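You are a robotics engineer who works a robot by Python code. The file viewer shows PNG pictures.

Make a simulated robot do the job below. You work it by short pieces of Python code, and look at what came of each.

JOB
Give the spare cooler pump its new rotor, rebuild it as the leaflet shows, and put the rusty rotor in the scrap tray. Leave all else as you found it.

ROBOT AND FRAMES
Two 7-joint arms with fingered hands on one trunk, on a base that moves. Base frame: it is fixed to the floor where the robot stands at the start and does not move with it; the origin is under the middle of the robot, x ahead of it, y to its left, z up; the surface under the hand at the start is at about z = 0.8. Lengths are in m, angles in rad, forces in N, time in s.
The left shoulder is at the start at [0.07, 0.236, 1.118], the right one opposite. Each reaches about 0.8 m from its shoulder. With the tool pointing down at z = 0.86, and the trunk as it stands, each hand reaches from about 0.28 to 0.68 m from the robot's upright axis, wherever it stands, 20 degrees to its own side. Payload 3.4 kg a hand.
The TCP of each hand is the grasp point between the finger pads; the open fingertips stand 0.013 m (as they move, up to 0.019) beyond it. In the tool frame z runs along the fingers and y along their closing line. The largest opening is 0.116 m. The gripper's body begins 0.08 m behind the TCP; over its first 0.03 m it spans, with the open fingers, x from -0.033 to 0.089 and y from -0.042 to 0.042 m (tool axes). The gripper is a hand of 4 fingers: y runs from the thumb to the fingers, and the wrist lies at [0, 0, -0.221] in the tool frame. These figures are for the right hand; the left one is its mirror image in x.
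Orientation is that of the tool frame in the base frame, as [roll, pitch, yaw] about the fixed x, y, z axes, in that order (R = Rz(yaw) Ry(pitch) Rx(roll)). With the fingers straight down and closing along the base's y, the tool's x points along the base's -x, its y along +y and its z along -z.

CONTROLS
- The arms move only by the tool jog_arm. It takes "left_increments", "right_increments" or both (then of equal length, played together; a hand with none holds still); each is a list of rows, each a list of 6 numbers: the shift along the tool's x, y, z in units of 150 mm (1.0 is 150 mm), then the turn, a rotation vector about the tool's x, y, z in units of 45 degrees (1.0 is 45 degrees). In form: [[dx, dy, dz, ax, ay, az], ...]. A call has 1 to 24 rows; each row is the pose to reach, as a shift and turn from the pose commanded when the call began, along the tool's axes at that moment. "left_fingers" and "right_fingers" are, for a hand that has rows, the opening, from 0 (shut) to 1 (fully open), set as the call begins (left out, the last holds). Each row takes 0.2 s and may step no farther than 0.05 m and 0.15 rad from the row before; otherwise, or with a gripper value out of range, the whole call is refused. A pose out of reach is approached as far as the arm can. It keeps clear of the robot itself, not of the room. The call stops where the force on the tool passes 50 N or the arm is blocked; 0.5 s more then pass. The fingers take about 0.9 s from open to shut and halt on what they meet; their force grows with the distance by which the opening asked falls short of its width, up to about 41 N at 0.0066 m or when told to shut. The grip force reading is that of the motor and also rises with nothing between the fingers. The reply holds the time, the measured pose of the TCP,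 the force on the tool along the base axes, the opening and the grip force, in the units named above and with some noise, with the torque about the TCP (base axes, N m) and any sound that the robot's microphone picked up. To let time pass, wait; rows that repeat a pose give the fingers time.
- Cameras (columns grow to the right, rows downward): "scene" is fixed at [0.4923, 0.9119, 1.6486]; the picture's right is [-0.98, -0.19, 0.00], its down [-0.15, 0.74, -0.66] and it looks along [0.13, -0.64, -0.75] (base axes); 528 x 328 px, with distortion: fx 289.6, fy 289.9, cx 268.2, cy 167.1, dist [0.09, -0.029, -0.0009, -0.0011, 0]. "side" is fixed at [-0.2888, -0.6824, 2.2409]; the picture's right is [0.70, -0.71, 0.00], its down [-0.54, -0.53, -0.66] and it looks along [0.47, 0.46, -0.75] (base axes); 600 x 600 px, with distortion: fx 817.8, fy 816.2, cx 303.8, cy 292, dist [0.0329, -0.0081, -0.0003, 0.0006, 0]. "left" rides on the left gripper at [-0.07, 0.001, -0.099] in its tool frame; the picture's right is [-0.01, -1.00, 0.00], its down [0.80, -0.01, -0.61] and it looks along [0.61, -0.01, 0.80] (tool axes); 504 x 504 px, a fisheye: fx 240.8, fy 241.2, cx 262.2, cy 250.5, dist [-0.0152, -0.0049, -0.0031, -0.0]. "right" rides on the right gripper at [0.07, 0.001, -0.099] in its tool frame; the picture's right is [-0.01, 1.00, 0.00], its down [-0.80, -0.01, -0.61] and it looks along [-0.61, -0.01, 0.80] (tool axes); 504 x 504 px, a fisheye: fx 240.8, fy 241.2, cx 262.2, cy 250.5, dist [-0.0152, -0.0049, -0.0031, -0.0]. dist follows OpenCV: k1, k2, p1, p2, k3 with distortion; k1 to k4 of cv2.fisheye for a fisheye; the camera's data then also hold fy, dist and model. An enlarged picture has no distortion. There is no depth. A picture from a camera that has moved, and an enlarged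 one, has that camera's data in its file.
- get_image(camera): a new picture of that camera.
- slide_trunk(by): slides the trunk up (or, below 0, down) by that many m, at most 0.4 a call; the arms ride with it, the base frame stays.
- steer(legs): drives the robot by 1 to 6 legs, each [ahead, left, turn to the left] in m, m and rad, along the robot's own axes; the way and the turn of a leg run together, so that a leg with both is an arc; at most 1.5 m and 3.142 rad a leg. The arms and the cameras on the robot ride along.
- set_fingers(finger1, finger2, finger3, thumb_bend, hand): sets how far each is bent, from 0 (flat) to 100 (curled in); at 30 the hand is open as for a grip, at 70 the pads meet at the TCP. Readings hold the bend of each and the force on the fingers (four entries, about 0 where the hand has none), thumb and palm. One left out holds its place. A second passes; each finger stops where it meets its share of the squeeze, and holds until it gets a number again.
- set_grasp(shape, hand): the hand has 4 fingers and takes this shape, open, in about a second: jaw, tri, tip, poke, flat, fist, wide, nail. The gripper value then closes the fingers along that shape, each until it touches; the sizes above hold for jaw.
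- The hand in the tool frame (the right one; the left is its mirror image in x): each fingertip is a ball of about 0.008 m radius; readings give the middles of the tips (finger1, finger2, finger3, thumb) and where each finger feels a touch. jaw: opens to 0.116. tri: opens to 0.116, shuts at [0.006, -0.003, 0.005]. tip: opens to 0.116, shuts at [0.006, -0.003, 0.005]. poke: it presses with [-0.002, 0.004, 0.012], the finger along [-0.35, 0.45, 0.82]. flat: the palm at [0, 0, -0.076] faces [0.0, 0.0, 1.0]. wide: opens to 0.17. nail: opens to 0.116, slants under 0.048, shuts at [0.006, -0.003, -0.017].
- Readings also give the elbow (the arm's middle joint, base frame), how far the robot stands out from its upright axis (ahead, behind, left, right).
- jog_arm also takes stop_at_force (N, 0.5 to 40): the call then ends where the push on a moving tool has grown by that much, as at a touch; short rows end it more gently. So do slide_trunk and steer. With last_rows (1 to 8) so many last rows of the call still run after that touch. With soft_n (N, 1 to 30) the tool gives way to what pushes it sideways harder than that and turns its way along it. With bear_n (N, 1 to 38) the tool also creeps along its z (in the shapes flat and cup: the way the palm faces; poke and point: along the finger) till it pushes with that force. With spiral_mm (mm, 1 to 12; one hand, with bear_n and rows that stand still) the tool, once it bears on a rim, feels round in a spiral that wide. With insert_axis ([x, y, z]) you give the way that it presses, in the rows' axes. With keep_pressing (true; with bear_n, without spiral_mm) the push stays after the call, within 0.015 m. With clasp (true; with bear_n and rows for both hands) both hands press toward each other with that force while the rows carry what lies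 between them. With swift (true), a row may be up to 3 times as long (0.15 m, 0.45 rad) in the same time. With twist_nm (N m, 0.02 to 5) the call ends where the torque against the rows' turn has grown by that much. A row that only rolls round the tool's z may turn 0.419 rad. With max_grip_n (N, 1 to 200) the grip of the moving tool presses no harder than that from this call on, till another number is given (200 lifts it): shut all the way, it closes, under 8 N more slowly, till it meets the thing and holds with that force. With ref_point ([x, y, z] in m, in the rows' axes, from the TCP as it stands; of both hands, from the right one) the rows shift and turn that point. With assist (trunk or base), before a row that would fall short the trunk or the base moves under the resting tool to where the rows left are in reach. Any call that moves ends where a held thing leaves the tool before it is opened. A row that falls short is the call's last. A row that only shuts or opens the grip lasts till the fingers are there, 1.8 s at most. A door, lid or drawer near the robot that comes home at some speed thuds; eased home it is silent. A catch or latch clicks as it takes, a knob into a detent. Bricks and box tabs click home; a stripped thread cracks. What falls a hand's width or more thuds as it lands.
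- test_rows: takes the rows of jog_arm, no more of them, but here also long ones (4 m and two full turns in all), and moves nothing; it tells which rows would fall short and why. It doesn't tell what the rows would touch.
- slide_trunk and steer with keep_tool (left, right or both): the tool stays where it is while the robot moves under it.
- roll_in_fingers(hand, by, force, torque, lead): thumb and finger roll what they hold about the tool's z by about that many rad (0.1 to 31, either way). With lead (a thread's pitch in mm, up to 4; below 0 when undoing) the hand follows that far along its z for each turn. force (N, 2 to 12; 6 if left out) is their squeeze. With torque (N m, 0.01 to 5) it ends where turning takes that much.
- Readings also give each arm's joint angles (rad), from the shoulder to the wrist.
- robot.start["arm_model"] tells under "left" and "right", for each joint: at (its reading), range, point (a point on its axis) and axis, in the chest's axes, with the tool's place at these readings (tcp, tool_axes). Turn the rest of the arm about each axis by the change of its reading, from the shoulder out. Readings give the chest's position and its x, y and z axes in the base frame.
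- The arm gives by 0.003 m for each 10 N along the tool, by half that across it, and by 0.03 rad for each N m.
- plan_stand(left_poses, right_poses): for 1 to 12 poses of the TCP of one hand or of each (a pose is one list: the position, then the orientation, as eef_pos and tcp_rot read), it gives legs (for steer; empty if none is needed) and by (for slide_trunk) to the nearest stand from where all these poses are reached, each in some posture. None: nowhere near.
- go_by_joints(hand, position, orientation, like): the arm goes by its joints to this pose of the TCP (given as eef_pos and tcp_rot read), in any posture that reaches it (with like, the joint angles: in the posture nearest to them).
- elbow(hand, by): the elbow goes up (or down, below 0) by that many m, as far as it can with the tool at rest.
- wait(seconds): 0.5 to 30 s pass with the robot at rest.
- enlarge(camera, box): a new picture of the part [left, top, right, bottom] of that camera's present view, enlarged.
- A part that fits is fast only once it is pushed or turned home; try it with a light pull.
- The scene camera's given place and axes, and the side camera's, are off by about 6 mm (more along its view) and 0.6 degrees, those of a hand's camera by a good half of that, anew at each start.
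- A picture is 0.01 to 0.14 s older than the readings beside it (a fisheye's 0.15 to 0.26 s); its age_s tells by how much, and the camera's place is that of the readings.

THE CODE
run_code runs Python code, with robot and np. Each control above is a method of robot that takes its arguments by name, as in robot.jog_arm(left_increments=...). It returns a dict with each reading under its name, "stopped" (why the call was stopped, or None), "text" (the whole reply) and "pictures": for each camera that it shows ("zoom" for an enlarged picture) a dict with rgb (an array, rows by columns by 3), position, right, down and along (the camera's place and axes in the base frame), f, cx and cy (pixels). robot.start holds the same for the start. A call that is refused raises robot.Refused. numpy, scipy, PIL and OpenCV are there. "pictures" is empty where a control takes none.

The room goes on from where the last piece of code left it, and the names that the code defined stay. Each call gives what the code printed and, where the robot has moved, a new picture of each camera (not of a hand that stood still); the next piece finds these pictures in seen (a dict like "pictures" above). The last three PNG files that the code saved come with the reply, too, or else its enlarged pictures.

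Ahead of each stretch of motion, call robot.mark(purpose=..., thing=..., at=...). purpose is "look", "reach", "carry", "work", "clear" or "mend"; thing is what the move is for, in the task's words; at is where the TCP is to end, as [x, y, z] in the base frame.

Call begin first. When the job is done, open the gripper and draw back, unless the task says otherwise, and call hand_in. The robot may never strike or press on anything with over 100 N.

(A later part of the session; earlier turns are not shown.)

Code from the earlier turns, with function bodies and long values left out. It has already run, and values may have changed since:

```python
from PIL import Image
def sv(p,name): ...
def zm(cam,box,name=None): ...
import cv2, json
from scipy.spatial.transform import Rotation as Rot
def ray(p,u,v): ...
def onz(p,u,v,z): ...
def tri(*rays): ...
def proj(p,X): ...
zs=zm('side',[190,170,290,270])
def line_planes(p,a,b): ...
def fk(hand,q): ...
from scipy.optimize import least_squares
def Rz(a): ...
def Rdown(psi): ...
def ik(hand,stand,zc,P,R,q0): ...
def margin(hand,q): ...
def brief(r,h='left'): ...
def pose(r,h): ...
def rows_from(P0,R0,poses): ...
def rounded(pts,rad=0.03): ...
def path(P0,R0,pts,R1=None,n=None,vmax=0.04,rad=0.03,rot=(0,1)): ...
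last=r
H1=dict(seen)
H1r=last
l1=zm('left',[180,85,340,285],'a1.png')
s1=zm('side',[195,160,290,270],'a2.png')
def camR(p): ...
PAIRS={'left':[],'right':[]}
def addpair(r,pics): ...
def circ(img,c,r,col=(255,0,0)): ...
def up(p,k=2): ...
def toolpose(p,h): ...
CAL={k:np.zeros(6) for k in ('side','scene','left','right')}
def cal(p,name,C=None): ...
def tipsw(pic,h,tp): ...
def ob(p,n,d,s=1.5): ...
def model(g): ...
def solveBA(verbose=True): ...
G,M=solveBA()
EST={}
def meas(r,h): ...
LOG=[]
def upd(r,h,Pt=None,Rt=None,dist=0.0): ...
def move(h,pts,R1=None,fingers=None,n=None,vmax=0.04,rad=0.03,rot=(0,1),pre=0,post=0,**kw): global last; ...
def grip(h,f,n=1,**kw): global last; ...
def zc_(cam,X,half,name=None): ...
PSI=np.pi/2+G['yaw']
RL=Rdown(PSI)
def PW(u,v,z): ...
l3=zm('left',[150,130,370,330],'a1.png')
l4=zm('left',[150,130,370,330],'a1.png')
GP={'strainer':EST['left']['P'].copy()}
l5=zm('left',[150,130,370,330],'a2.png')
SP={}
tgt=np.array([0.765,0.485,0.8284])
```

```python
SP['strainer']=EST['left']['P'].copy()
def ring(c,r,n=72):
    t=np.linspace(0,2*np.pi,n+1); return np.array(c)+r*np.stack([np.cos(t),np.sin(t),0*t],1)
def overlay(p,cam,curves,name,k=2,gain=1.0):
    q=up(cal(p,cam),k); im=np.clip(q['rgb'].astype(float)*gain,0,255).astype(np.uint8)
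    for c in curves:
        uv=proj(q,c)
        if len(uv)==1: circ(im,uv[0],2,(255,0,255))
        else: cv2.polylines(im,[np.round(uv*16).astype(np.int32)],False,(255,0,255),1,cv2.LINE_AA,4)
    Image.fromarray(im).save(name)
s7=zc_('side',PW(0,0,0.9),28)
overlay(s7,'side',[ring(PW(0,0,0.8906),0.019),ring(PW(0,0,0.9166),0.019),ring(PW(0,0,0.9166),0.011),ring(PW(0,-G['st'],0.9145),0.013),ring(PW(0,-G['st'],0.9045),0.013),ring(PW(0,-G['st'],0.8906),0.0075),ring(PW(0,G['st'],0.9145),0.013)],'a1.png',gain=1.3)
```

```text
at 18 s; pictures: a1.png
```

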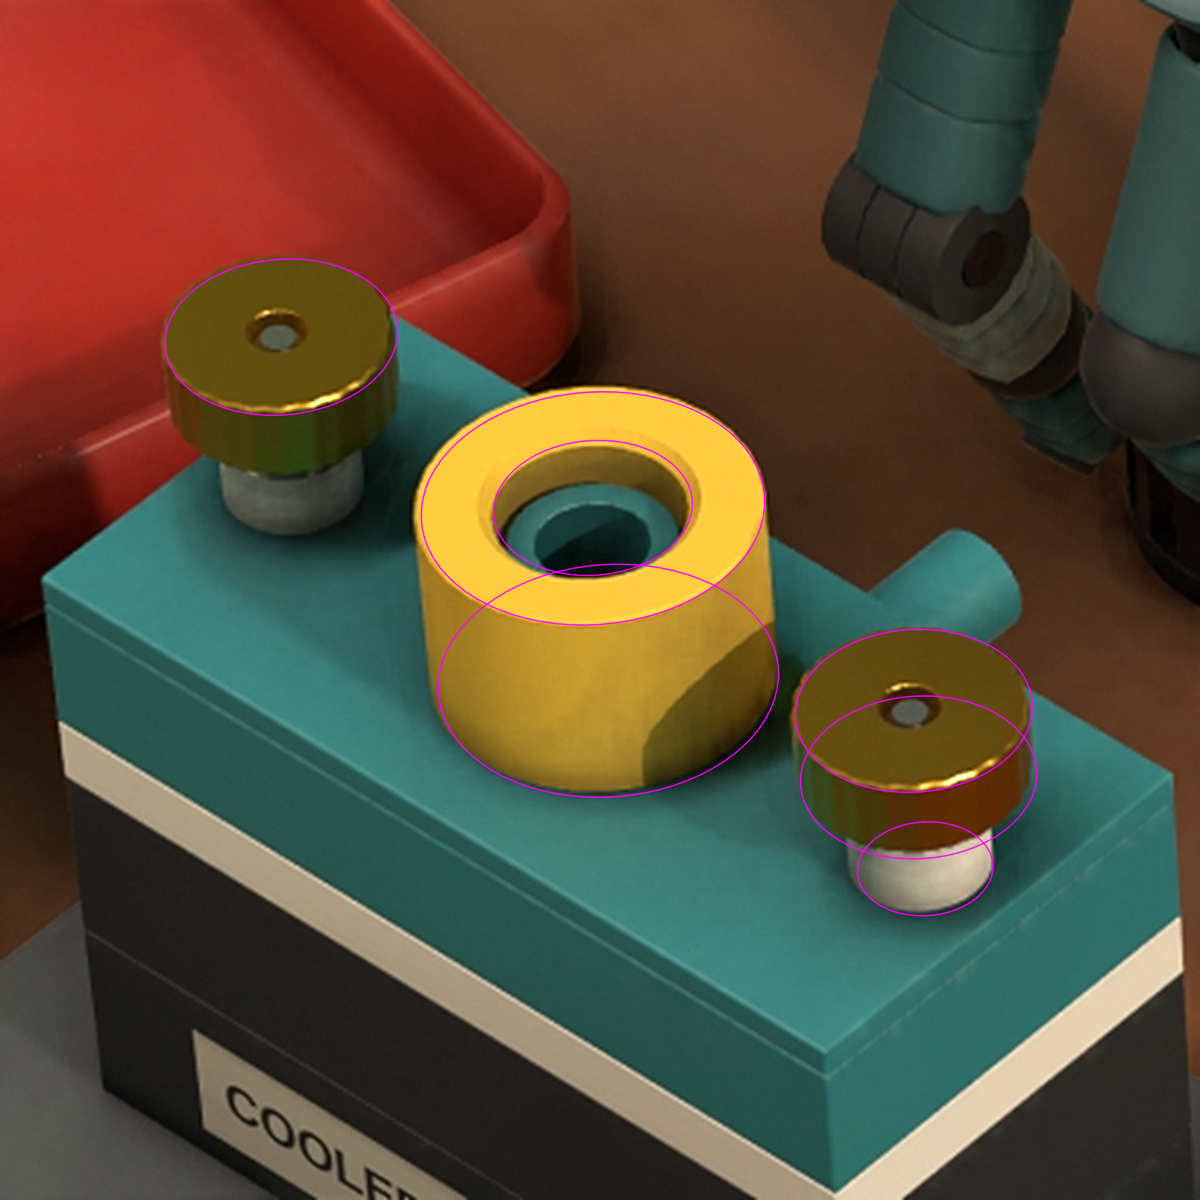

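```python
G['cx']=0.6216
robot.mark(purpose='reach',thing='filter sleeve',at=PW(0,0,0.914).tolist())
p=EST['left']['P']
r=move('left',[(p[0],p[1],0.955),PW(0,0,0.96),PW(0,0,0.914)],fingers=0.5,pre=1,rad=0.03,vmax=0.03)
l7=zm('left',[150,110,370,330],'a1.png'); s7=zc_('side',PW(0,0,0.91),35,'a2.png')
```

```text
t 22.4 stop None | left pos [0.6232, 0.4464, 0.9144] rot [3.138, 0.0, 1.66] F [0.1, 0.4, 0.8] T [0.02, 0.0, 0.01] gap 0.0584 grip 0.1 ff [0.0, 0.0, 0.0, 0.1, 0.0, 0.0]
  est [0.6223 0.4472 0.9139] [3.1379 0.001  1.6593] meas-pred [ 0.9692 -0.887  -0.0768] rd-cam [ 1.2616 -1.1453  0.9536]
at 22 s; pictures: scene, left, side, a1.png, a2.png
```

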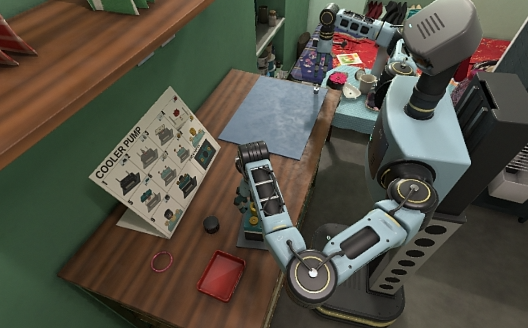

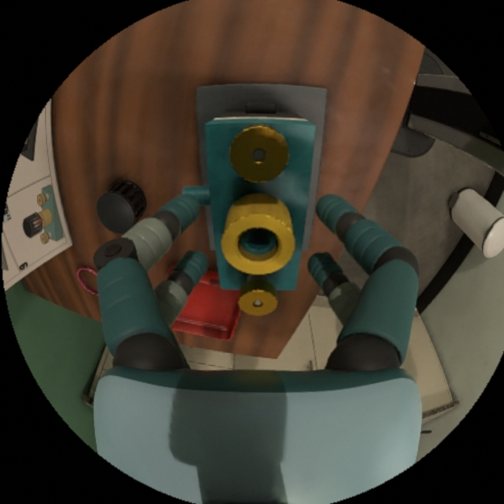

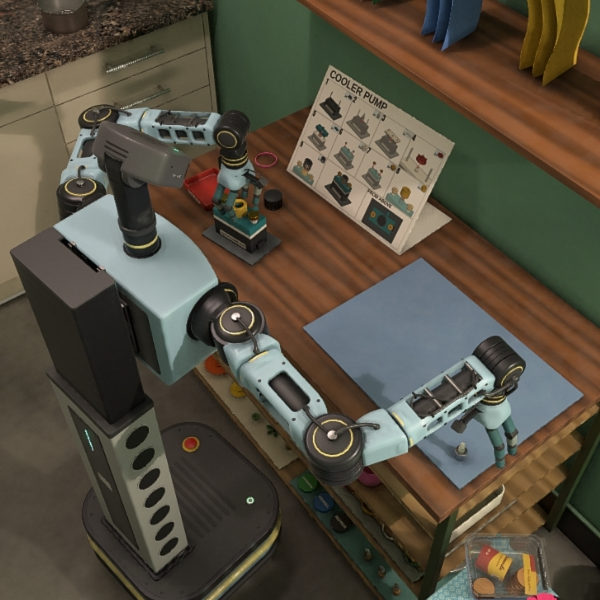

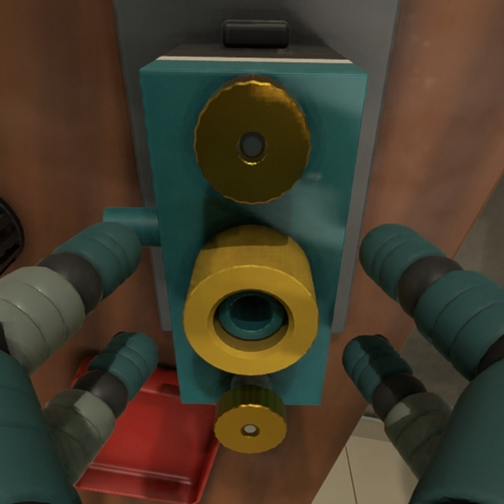

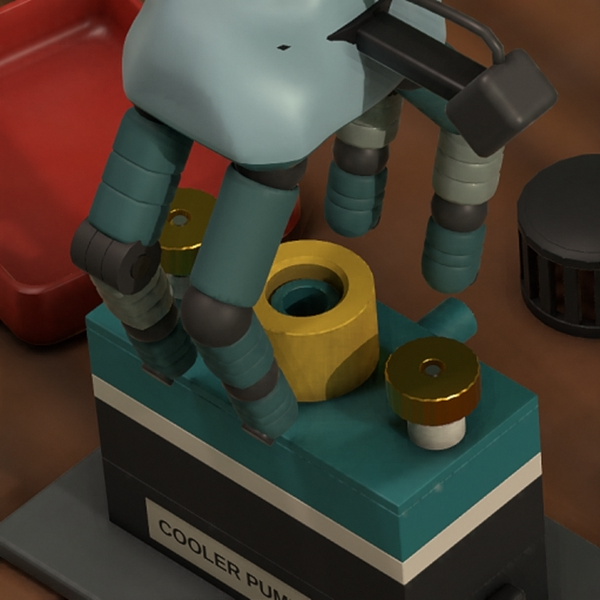

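```python
robot.mark(purpose='work',thing='filter sleeve: lift it off',at=PW(0,0,0.948).tolist())
r=grip('left',0.0,max_grip_n=8)
l8=zm('left',[150,110,370,330],'a1.png')
GP['sleeve']=EST['left']['P'].copy()
r=move('left',[EST['left']['P']+[0,0,0.034]],n=7,stop_at_force=8)
l9=zm('left',[150,110,370,330],'a2.png'); s9=zc_('side',PW(0,0,0.92),35,'a3.png')
```

```text
t 24.4 stop None | left pos [0.6234, 0.4465, 0.9143] rot [3.138, 0.0, 1.66] F [0.6, 0.8, -0.8] T [0.01, 0.0, 0.01] gap 0.0176 grip 8.6 ff [6.1, 8.5, 6.5, 0.1, 7.6, 0.0]
  tips [[-0.0196, 0.0152, 0.0042], [0.0186, 0.0153, 0.005], [0.0194, -0.0175, 0.0048], [-0.0195, -0.0158, 0.0039]]
  est [0.6225 0.4471 0.9139] [3.1378 0.0011 1.6595] meas-pred [ 0.4312 -0.1188 -0.1231] rd-cam [ 1.2625 -1.1317  0.9632]
t 26.4 stop None | left pos [0.6227, 0.4462, 0.9478] rot [3.138, 0.0, 1.66] F [0.2, 0.1, 0.0] T [-0.02, 0.0, -0.04] gap 0.0181 grip 8.1 ff [6.4, 9.1, 6.7, 0.0, 7.7, 0.0]
  est [0.6222 0.4466 0.9478] [3.138  0.0011 1.6597] meas-pred [-0.8183 -1.1719 -0.1647] rd-cam [1.9598 0.4853 0.161 ]
at 26 s; pictures: scene, left, side, a1.png, a2.png, a3.png
```

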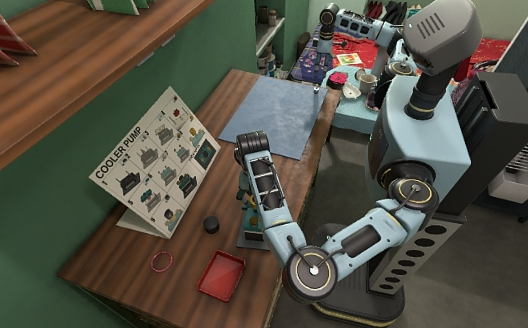

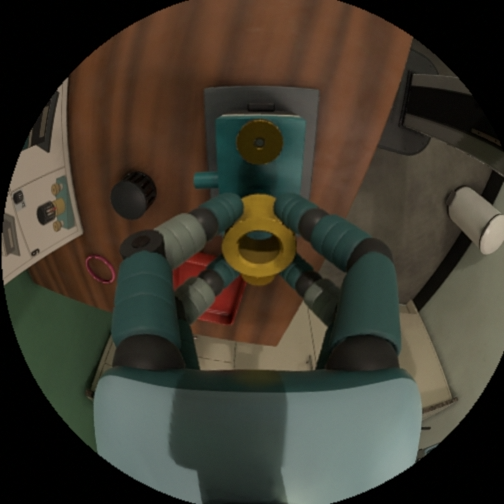

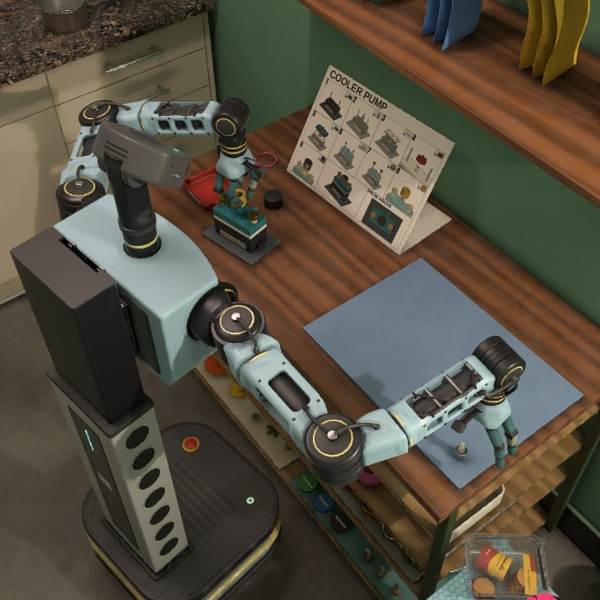

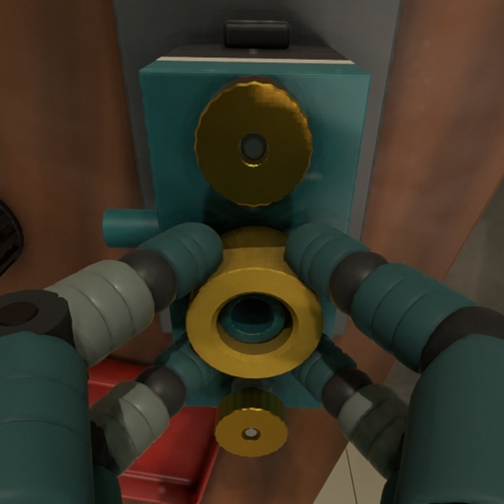

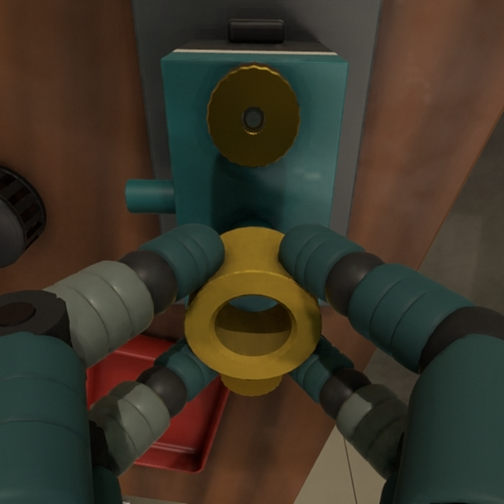

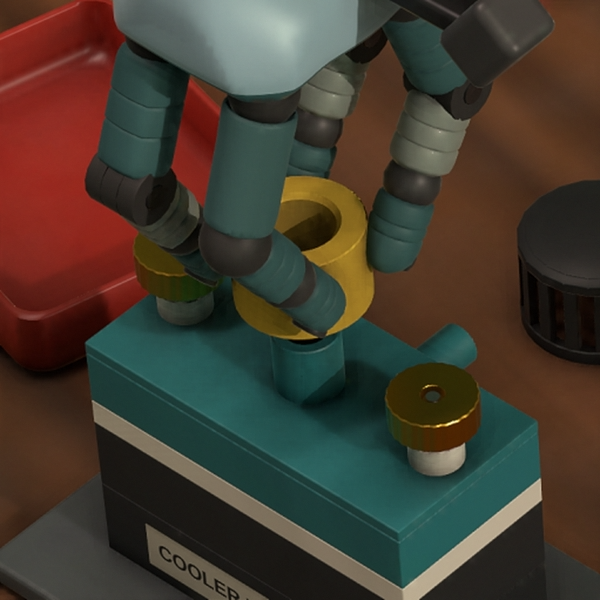

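```python
ZT=0.7985
tgt=np.array([0.762,0.405,ZT+0.0233])
robot.mark(purpose='carry',thing='filter sleeve',at=tgt.tolist())
r=move('left',[(0.69,0.43,0.956),(tgt[0],tgt[1],0.94),tgt+[0,0,0.005]],rad=0.04,vmax=0.035)
r=move('left',[tgt+[0,0,-0.004]],n=5,stop_at_force=2.5)
SP['sleeve']=EST['left']['P'].copy()
l10=zm('left',[150,110,370,330],'a1.png')
```

```text
t 28.8 stop None | left pos [0.7633, 0.4047, 0.8268] rot [3.138, 0.0, 1.66] F [0.3, -0.4, 0.9] T [0.01, 0.02, 0.02] gap 0.0174 grip 8.2 ff [7.6, 9.7, 8.2, 0.1, 6.5, 0.0]
  est [0.7627 0.4048 0.827 ] [3.1387 0.0005 1.6595] meas-pred [ 0.8757 -0.2722  0.3076] rd-cam [ 0.8487 -0.0556 -0.6153]
t 30.4 stop stopped in row 5 (left hand): the force on the tool changed by as much as was asked; the commanded pose now lies on the row's line, as far along as the tool got | left pos [0.7612, 0.4042, 0.8217] rot [3.138, 0.0, 1.66] F [0.0, -0.6, -0.1] T [-0.02, -0.02, 0.02] gap 0.0179 grip 8.3 ff [7.3, 10.2, 7.7, 0.0, 7.3, 0.0]
  >> ["stopped in row 5 (left hand): the force on the tool changed by as much as was asked; the commanded pose now lies on the row's line, as far along as the tool got"]
  est [0.761  0.405  0.8218] [3.1387 0.0007 1.6595] meas-pred [-0.9714 -0.0476  4.0154] rd-cam [ 0.3427 -1.5048 -0.2308]
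at 30 s; pictures: scene, left, side, a1.png
```

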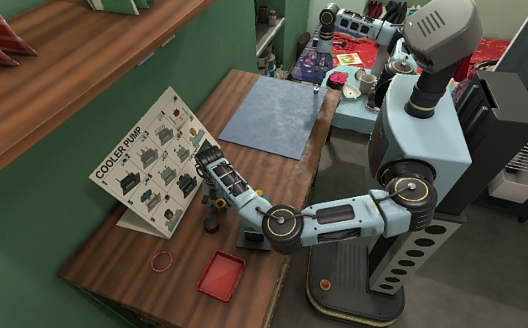

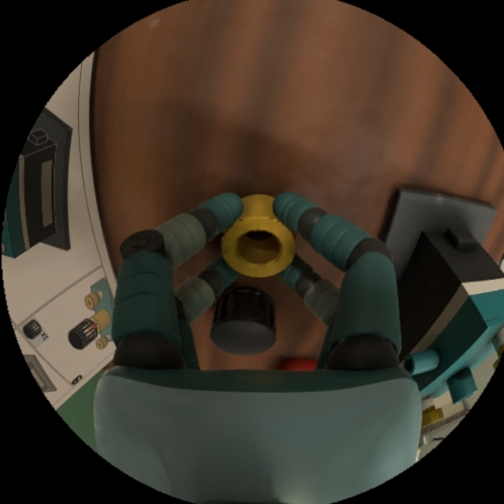

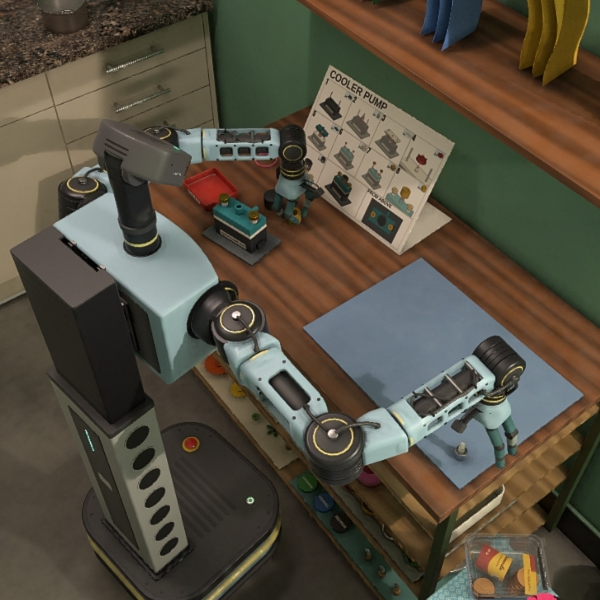

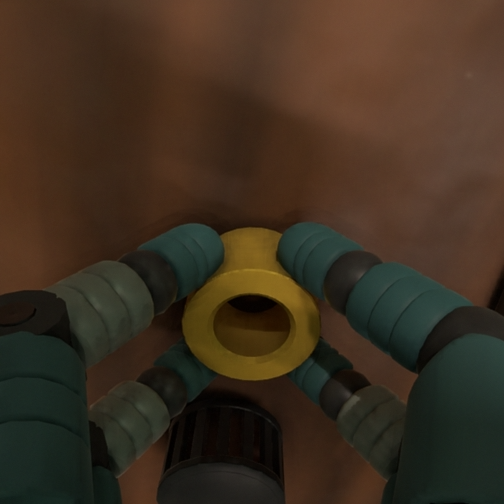

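```python
ST=G['st']
robot.mark(purpose='reach',thing='right thumb nut',at=PW(0,-ST,0.915).tolist())
p=EST['left']['P']
r=move('left',[(p[0],p[1],0.945),PW(0.003,-ST+0.003,0.952)],fingers=0.45,pre=1,rad=0.04,vmax=0.035)
r=robot.set_grasp(shape='tip',hand='left'); print(r['text']); last=r
l11=zm('left',[60,60,460,400],'a1.png'); s11=zc_('side',PW(0,-ST,0.94),45,'a2.png')
```

```text
t 33.7 stop None | left pos [0.6293, 0.404, 0.9522] rot [3.134, 0.002, 1.658] F [0.7, -0.4, 0.2] T [0.0, -0.05, 0.01] gap 0.0522 grip 0.2 ff [0.1, 0.1, 0.1, 0.0, 0.0, 0.0]
  est [0.6286 0.4037 0.9528] [3.1371 0.0013 1.6586] meas-pred [0.3022 0.2974 1.094 ] rd-cam [ 1.2096  0.4804 -1.788 ]
time: 34.6
left_eef_pos: [0.629, 0.4038, 0.9518]
left_tcp_rot: [3.139, 0.001, 1.659]
left_ft_force: [-0.3, -0.5, 0.2]
left_torque: [-0.02, -0.01, 0.0]
left_finger_gap: 0.1158
left_gripper_force: 0.1
left_shape: tip
left_bend: [30.0, 30.0, 31.0, 29.0]
left_finger forces: [0.0, 0.0, 0.0, 0.0, 0.1, 0.0]
left_fingertips: [[-0.0188, 0.065, 0.005], [0.0188, 0.0656, 0.0044], [0.0187, -0.0654, 0.0054], [-0.0183, -0.0668, 0.0052]]
left_joint angles: [1.45, 0.726, -1.25, 1.904, 1.56, -1.822, 1.248]
left_elbow: [0.4815, 0.6603, 1.0964]
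right_eef_pos: [0.5014, -0.3388, 0.9297]
right_tcp_rot: [3.141, -0.002, 3.136]
right_ft_force: [0.1, 0.2, -1.0]
right_torque: [0.03, 0.0, 0.02]
right_finger_gap: 0.1158
right_gripper_force: 0.0
right_shape: jaw
right_bend: [30.0, 30.0, 30.0, 30.0]
right_finger forces: [0.1, 0.1, 0.0, 0.0, 0.0, 0.1]
right_fingertips: [[0.019, 0.066, 0.0058], [-0.0181, 0.0662, 0.0044], [-0.0195, -0.0661, 0.0042], [0.0191, -0.0658, 0.0052]]
right_joint angles: [1.707, 1.855, -1.555, 1.632, 1.543, -1.717, -1.791]
right_elbow: [0.2107, -0.2416, 1.1093]
trunk travel left (down, up): [-0.624, 0.316]
robot x, y, heading: [0.192, 0.2682, -0.001]
stands out: [0.515, 0.263, 0.465, 0.679]
chest position: [0.1925, 0.263, 1.1151]
chest axes: [[1.0, 0.0016, -0.0019], [-0.0016, 1.0, 0.0013], [0.0019, -0.0013, 1.0]]
at 35 s; pictures: scene, left, side, a1.png, a2.png
```

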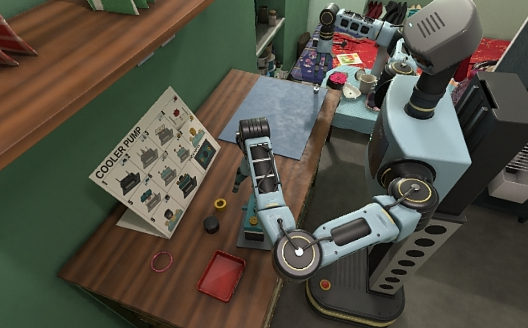

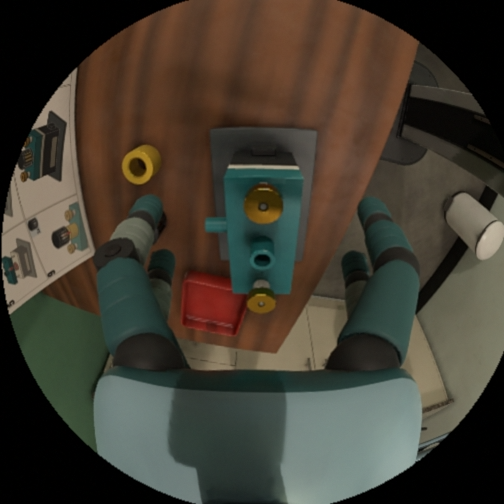

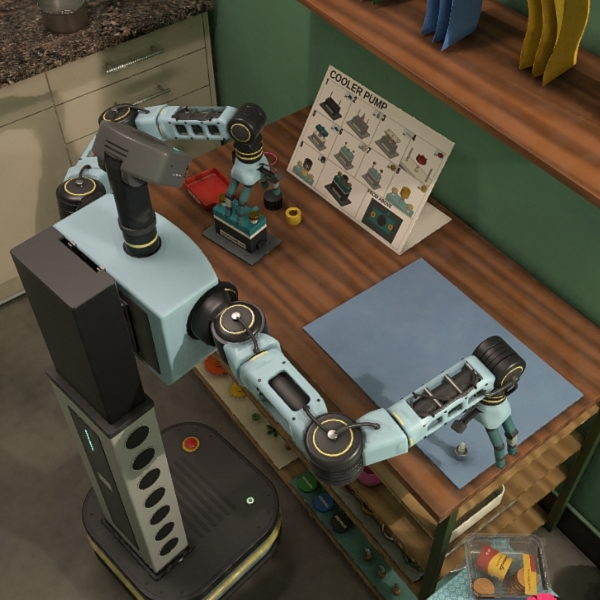

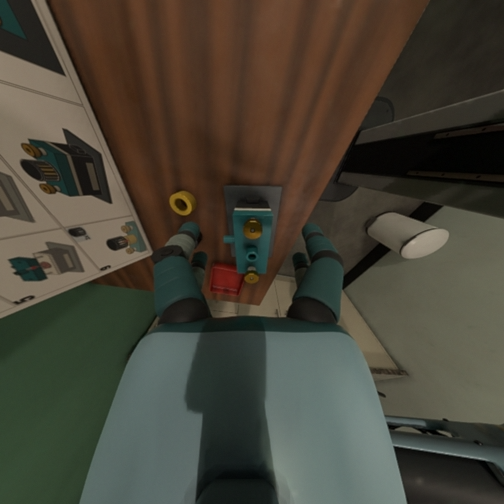

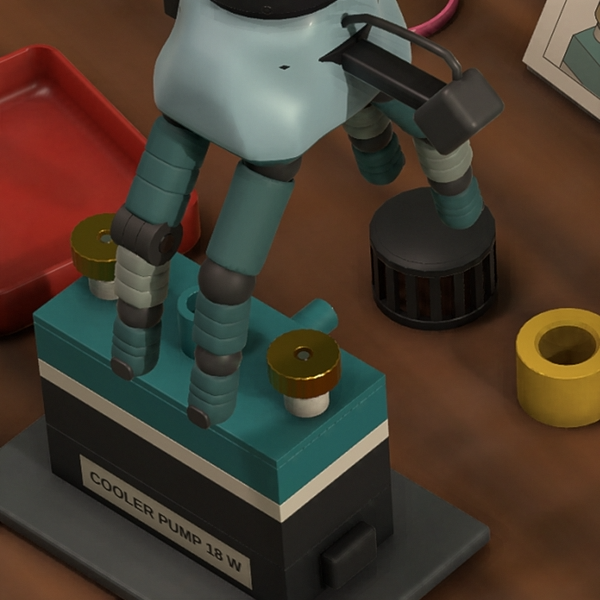

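```python
r=move('left',[PW(0.002,-ST+0.004,0.932)],fingers=0.36,n=4,post=1)
print(r['left_fingertips'],r['left_bend'])
l11=zm('left',[140,110,380,350],'a1.png'); s11=zc_('side',PW(0,-ST,0.93),40,'a2.png')
```

```text
t 36.2 stop None | left pos [0.6272, 0.4038, 0.9312] rot [3.139, 0.001, 1.659] F [-0.5, -0.1, 0.3] T [0.02, -0.01, -0.01] gap 0.0405 grip 0.2 ff [0.0, 0.0, 0.0, 0.0, 0.1, 0.1]
  est [0.6271 0.4045 0.932 ] [3.1378 0.0015 1.6588] meas-pred [-0.3491  0.1729 -0.091 ] rd-cam [ 0.4747 -1.4936 -1.418 ]
[[-0.0195, 0.0293, 0.0053], [0.0195, 0.0289, 0.0048], [0.0187, -0.0289, 0.006], [-0.0176, -0.0288, 0.005]] [56.0, 56.0, 56.0, 56.0]
at 36 s; pictures: scene, left, side, a1.png, a2.png
```

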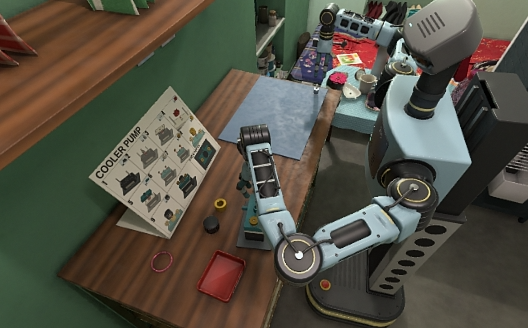

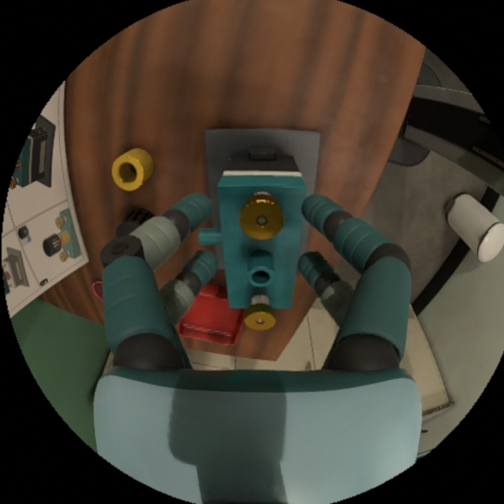

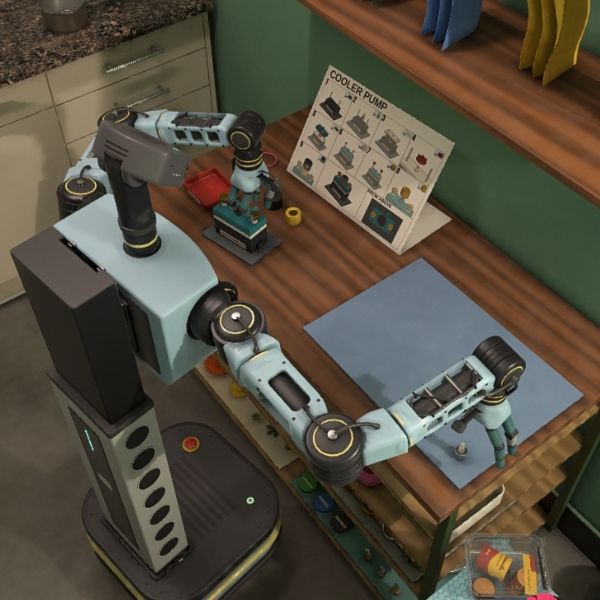

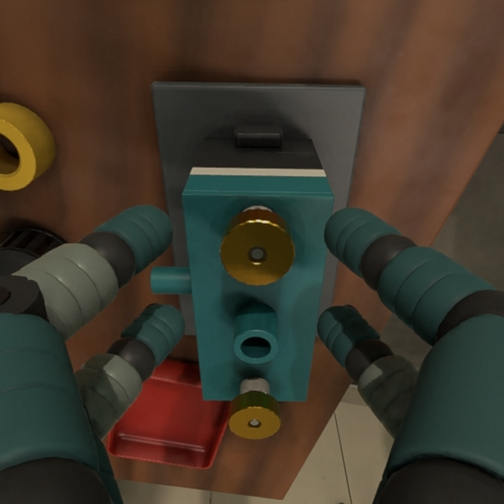

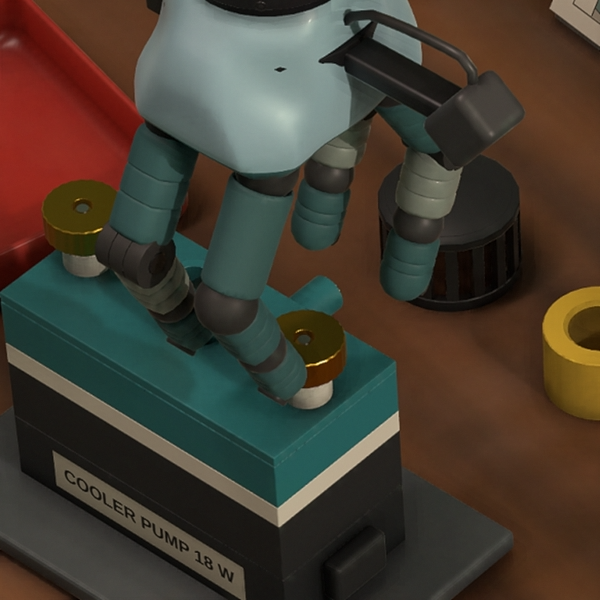

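```python
from scipy.ndimage import map_coordinates, gaussian_filter
def pproj(q,X):
    X=np.atleast_2d(X)-q['position']; z=X@q['along']
    return np.stack([q['f']*(X@q['right'])/z+q['cx'],q['f']*(X@q['down'])/z+q['cy']],1)
_sm={}
def smooth(p):
    k=id(p['rgb'])
    if k not in _sm:
        im=np.sqrt(p['rgb'].astype(float)+4)*16
        _sm[k]=(p['rgb'],np.stack([gaussian_filter(im[...,c],0.9) for c in range(3)]))
    return _sm[k][1]
def edges(p,uv,rng,thr=1.6):
    im=smooth(p);H,W=im.shape[1:]
    t=np.gradient(uv,axis=0);t/=np.linalg.norm(t,axis=1,keepdims=True)+1e-12;n=np.stack([-t[:,1],t[:,0]],1)
    s=np.arange(-rng-1,rng+1.01,0.25)
    prof=0
    for a in (-1.5,0,1.5):
        xy=uv[:,None,:]+s[None,:,None]*n[:,None,:]+a*t[:,None,:]
        prof=prof+np.stack([map_coordinates(im[c],[xy[...,1],xy[...,0]],order=1,mode='nearest') for c in range(3)],-1)/3
    g=np.linalg.norm(prof[:,4:]-prof[:,:-4],axis=-1); sc=s[2:-2]
    g=gaussian_filter(g,(0,1.5))
    w=g*np.exp(-0.5*(sc/(rng*0.9))**2)
    pk=np.zeros_like(g,bool);pk[:,1:-1]=(g[:,1:-1]>=g[:,:-2])&(g[:,1:-1]>g[:,2:])
    w=w*pk;i=np.clip(w.argmax(1),1,len(sc)-2);ar=np.arange(len(uv))
    a,b,c=g[ar,i-1],g[ar,i],g[ar,i+1];off=sc[i]+0.25*0.5*(a-c)/np.minimum(a-2*b+c,-1e-9)
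    ok=(w.max(1)>0)&(b>thr)&(uv[:,0]>3)&(uv[:,0]<W-4)&(uv[:,1]>3)&(uv[:,1]<H-4)
    return uv+off[:,None]*n,n,ok
def seg(a,b,n=24,m=0.04):
    t=np.linspace(m,1-m,n)[:,None];return np.array(a)*(1-t)+np.array(b)*t
def arc(c,r,a0=0,a1=360,n=40):
    t=np.radians(np.linspace(a0,a1,n));return np.array(c)+r*np.stack([np.cos(t),np.sin(t),0*t],1)
def efit(fun,x0,sig,rngs=(7,4,2.5,2),fs=0.5):
    # fun(x) -> list of (pic, uv curve)
    x0=np.array(x0,float);sig=np.array(sig,float);x=x0.copy()
    for rng in rngs:
        E=[edges(p,uv,rng) for p,uv in fun(x)]
        def f(y):
            xx=x0+y*sig
            return np.concatenate([(((uv-e)*n).sum(1))[ok]/1.5 for (p,uv),(e,n,ok) in zip(fun(xx),E)]+[y*0.3]*11)
        s=least_squares(f,(x-x0)/sig,loss='cauchy',f_scale=fs if rng<4 else 1.0,max_nfev=30); x=x0+s.x*sig
    ne=sum(ok.sum() for _,_,ok in E); res=s.fun[:ne]*1.5
    return x,dict(n=int(ne),inl=float((np.abs(res)<1).mean()),med=float(np.median(np.abs(res))))
def draw(fun,x,p,name,k=2,gain=1.4):
    im=np.clip(cv2.resize(p['rgb'],None,fx=k,fy=k,interpolation=cv2.INTER_CUBIC).astype(float)*gain,0,255).astype(np.uint8)
    for pp,uv in fun(x):
        if pp is p:
            for u in (uv+0.5)*k-0.5:
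                if np.abs(u).max()<1e4: cv2.circle(im,(int(u[0]*16),int(u[1]*16)),16,(255,0,255),-1,cv2.LINE_AA,4)
    Image.fromarray(im).save(name)
D=dict(cw=0.0287,cl=0.0599,zc=0.8906,st=0.0478,zn=0.9145,rn=0.0132,pw=0.054,pl=0.0841,zp=0.8082,z1=0.8690,z0=0.8620)
def pumpcurves(D,what,side=False):
    cw,cl,zc,pw,pl,zp=[D[k] for k in('cw','cl','zc','pw','pl','zp')];C=[]
    if 'c' in what:
        C+=[seg((-cw,-cl,zc),(cw,-cl,zc)),seg((-cw,cl,zc),(cw,cl,zc)),seg((-cw,-cl,zc),(-cw,cl,zc),40),seg((cw,-cl,zc),(cw,cl,zc),40)]
    if 'p' in what:
        C+=[seg((-pw,-pl,zp),(pw,-pl,zp)),seg((-pw,-pl,zp),(-pw,0,zp)),seg((pw,-pl,zp),(pw,-0.03,zp))]
    if 'w' in what:
        for z in (D['z0'],D['z1']):
            C+=[seg((-cw,-cl,z),(cw,-cl,z))]
            if side:C+=[seg((-cw,-cl,z),(-cw,cl,z))]
    if 'R' in what:C+=[arc((0,-D['st'],D['zn']),D['rn'],0,180,24)]
    if 'L' in what:C+=[arc((0,D['st'],D['zn']),D['rn'],0,180,24)]
    return C
def toW(C,G_=None):
    G_=G if G_ is None else G_
    return [c@Rz(G_['yaw']).T+np.array([G_['cx'],G_['cy'],0]) for c in C]
def shift(q,t,w=None):
    q=dict(q);q['position']=q['position']+t
    if w is not None:
        Rw=Rot.from_rotvec(w).as_matrix()
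        for k in('right','down','along'):q[k]=Rw@q[k]
    return q
IM=[(l1,'cpwRL'),(l3,'cwRL'),(l4,'cwRL'),(l5,'cwR'),(l7,'cwRL'),(l9,'cwR'),(l11,'cpwRL')]
for i,(p,w) in enumerate(IM):
    q=cal(p,'left'); C=toW(pumpcurves(D,w.replace('w','')))
    fun=lambda x:[(p,pproj(shift(q,x),c)) for c in C]
    x,inf=efit(fun,np.zeros(3),[0.002]*3); print(i,x*1000,inf)
C=toW(pumpcurves(D,'cpwRL'));draw(fun,x,p,'a1.png')
q=cal(s1,'side');C=toW(pumpcurves(D,'cpwRL',True));draw(lambda x:[(s1,pproj(q,c)) for c in C],x,s1,'a2.png')
```

```text
0 [-0.1044  0.996  -0.7749] {'n': 214, 'inl': 0.7850467289719626, 'med': 0.6133698820905673}
1 [-0.3988  0.4288 -0.4291] {'n': 141, 'inl': 0.8368794326241135, 'med': 0.5649602649381414}
2 [ 0.0623  1.2459 -2.9641] {'n': 135, 'inl': 0.7407407407407407, 'med': 0.34183472026260686}
3 [-0.4494  0.4867 -1.7358] {'n': 95, 'inl': 0.6736842105263158, 'med': 0.5787707546453982}
4 [-0.3632  0.3518  1.5255] {'n': 157, 'inl': 0.8152866242038217, 'med': 0.4203620275496977}
5 [0.3831 0.6214 0.5109] {'n': 91, 'inl': 0.6703296703296703, 'med': 0.514778416895333}
6 [ 0.2596  0.9533 -1.534 ] {'n': 232, 'inl': 0.8232758620689655, 'med': 0.40251618129502}
at 36 s; pictures: a1.png, a2.png
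```

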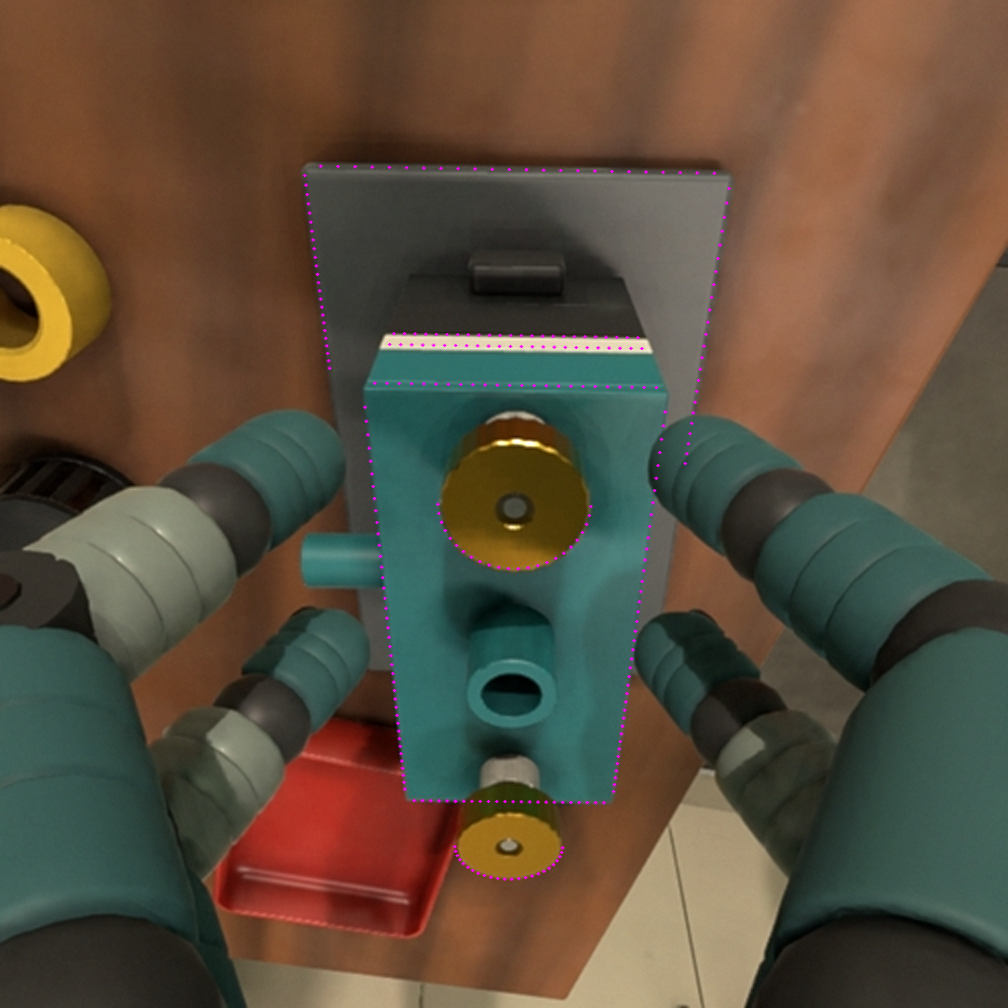

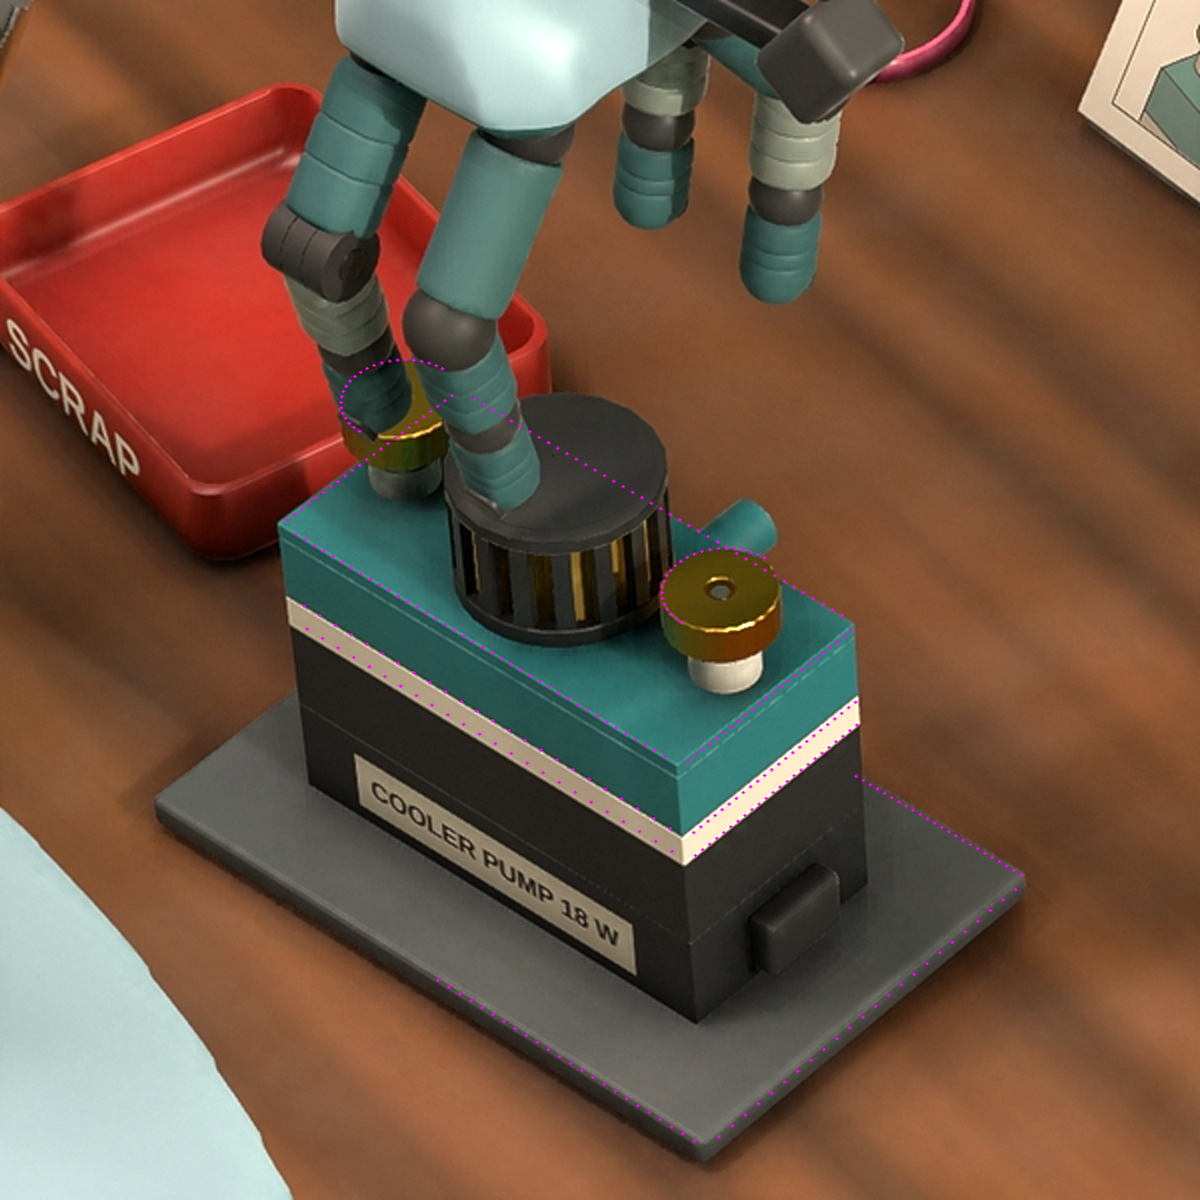

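```python
D.update(z1=0.8712,z0=0.8632)
IM=[(l1,'cpwRL'),(l3,'cwRL'),(l4,'cwRL'),(l7,'cwRL'),(l8,'cwRL'),(l11,'cpwRL')]
dk=['cw','cl','st','zn','rn','z1','z0','pw','pl','zp']
def pc_side(D):
    cw,cl,zc,pw,pl,zp=[D[k] for k in('cw','cl','zc','pw','pl','zp')]
    C=[seg((-cw,-cl,zc),(-cw,cl,zc),40),seg((-cw,-cl,zc),(cw,-cl,zc)),seg((-cw,cl,zc),(-0.005,cl,zc),10),seg((cw,-cl,zc),(cw,-0.04,zc),10),
       seg((-cw,cl,zc-0.004),(-cw,cl,D['z0']),8),seg((cw,-cl,zc-0.004),(cw,-cl,0.825),14),seg((pw,-pl,zp),(pw,-0.05,zp),10),seg((-pw,pl,zp),(-0.01,pl,zp),10)]
    for z in (D['z0'],D['z1']): C+=[seg((-cw,-cl,z),(cw,-cl,z)),seg((-cw,-cl,z),(-cw,cl,z),40)]
    C+=[arc((0,-D['st'],D['zn']),D['rn'],-40,130,24),arc((0,D['st'],D['zn']),D['rn'],-40,130,24)]
    return C
def unp(x):
    D_=dict(D);D_.update(zip(dk,x[:10]));G_=dict(G);G_['yaw']=x[10];return D_,G_
def fun(x):
    D_,G_=unp(x);out=[]
    Cl={'left':np.r_[CAL['left'][:3],x[11:14]]}
    for i,(p,w) in enumerate(IM):
        q=shift(cal(p,'left',Cl),x[20+6*i:23+6*i],x[23+6*i:26+6*i])
        out+=[(p,pproj(q,c)) for c in toW(pumpcurves(D_,w),G_)]
    q=cal(zs,'side',{'side':x[14:20]})
    out+=[(zs,pproj(q,c)) for c in toW(pc_side(D_),G_)]
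    return out
x0=np.r_[[D[k] for k in dk],G['yaw'],CAL['left'][3:],CAL['side'],np.zeros(6*len(IM))]
sig=np.r_[[0.001]*10,0.005,[0.003]*3,[0.003,0.003,0.003,0.0015,0.0015,0.0015],np.tile([0.001,0.001,0.0015,0.0015,0.0015,0.0015],len(IM))]
import time;t0=time.time()
x,inf=efit(fun,x0,sig,rngs=(6,3,2));print(inf,time.time()-t0)
print(dict(zip(dk,x[:10].round(5))),x[10],x[11:14],x[14:20]);print(x[20:].reshape(-1,6)*1000)
draw(fun,x,l11,'a1.png');draw(fun,x,zs,'a2.png');xg=x
```

```text
{'n': 1654, 'inl': 0.9026602176541717, 'med': 0.2145441369051522} 11.336270809173584
{'cw': np.float64(0.02876), 'cl': np.float64(0.05977), 'st': np.float64(0.04777), 'zn': np.float64(0.91451), 'rn': np.float64(0.01273), 'z1': np.float64(0.8693), 'z0': np.float64(0.86009), 'pw': np.float64(0.05403), 'pl': np.float64(0.085), 'zp': np.float64(0.80876)} 0.0834278394661272 [0.0003 0.0051 0.0011] [ 0.0023  0.      0.0103  0.0045 -0.0097 -0.0012]
[[ 0.8463 -0.6611 -0.4792 -0.751   1.8194 -0.4636]
 [-0.0668 -0.0728 -1.3346  0.2816 -0.3195  0.0976]
 [ 0.4993 -1.0419 -2.528   0.086  -0.3219  0.7345]
 [-0.014  -0.3333  0.9923 -0.2231 -0.2075 -0.0934]
 [ 0.2142 -0.5293 -0.5799  0.6819 -0.1518 -0.0063]
 [ 0.7491 -0.5194 -1.972   0.5078  0.4818 -0.4129]]
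at 36 s; pictures: a1.png, a2.png
```

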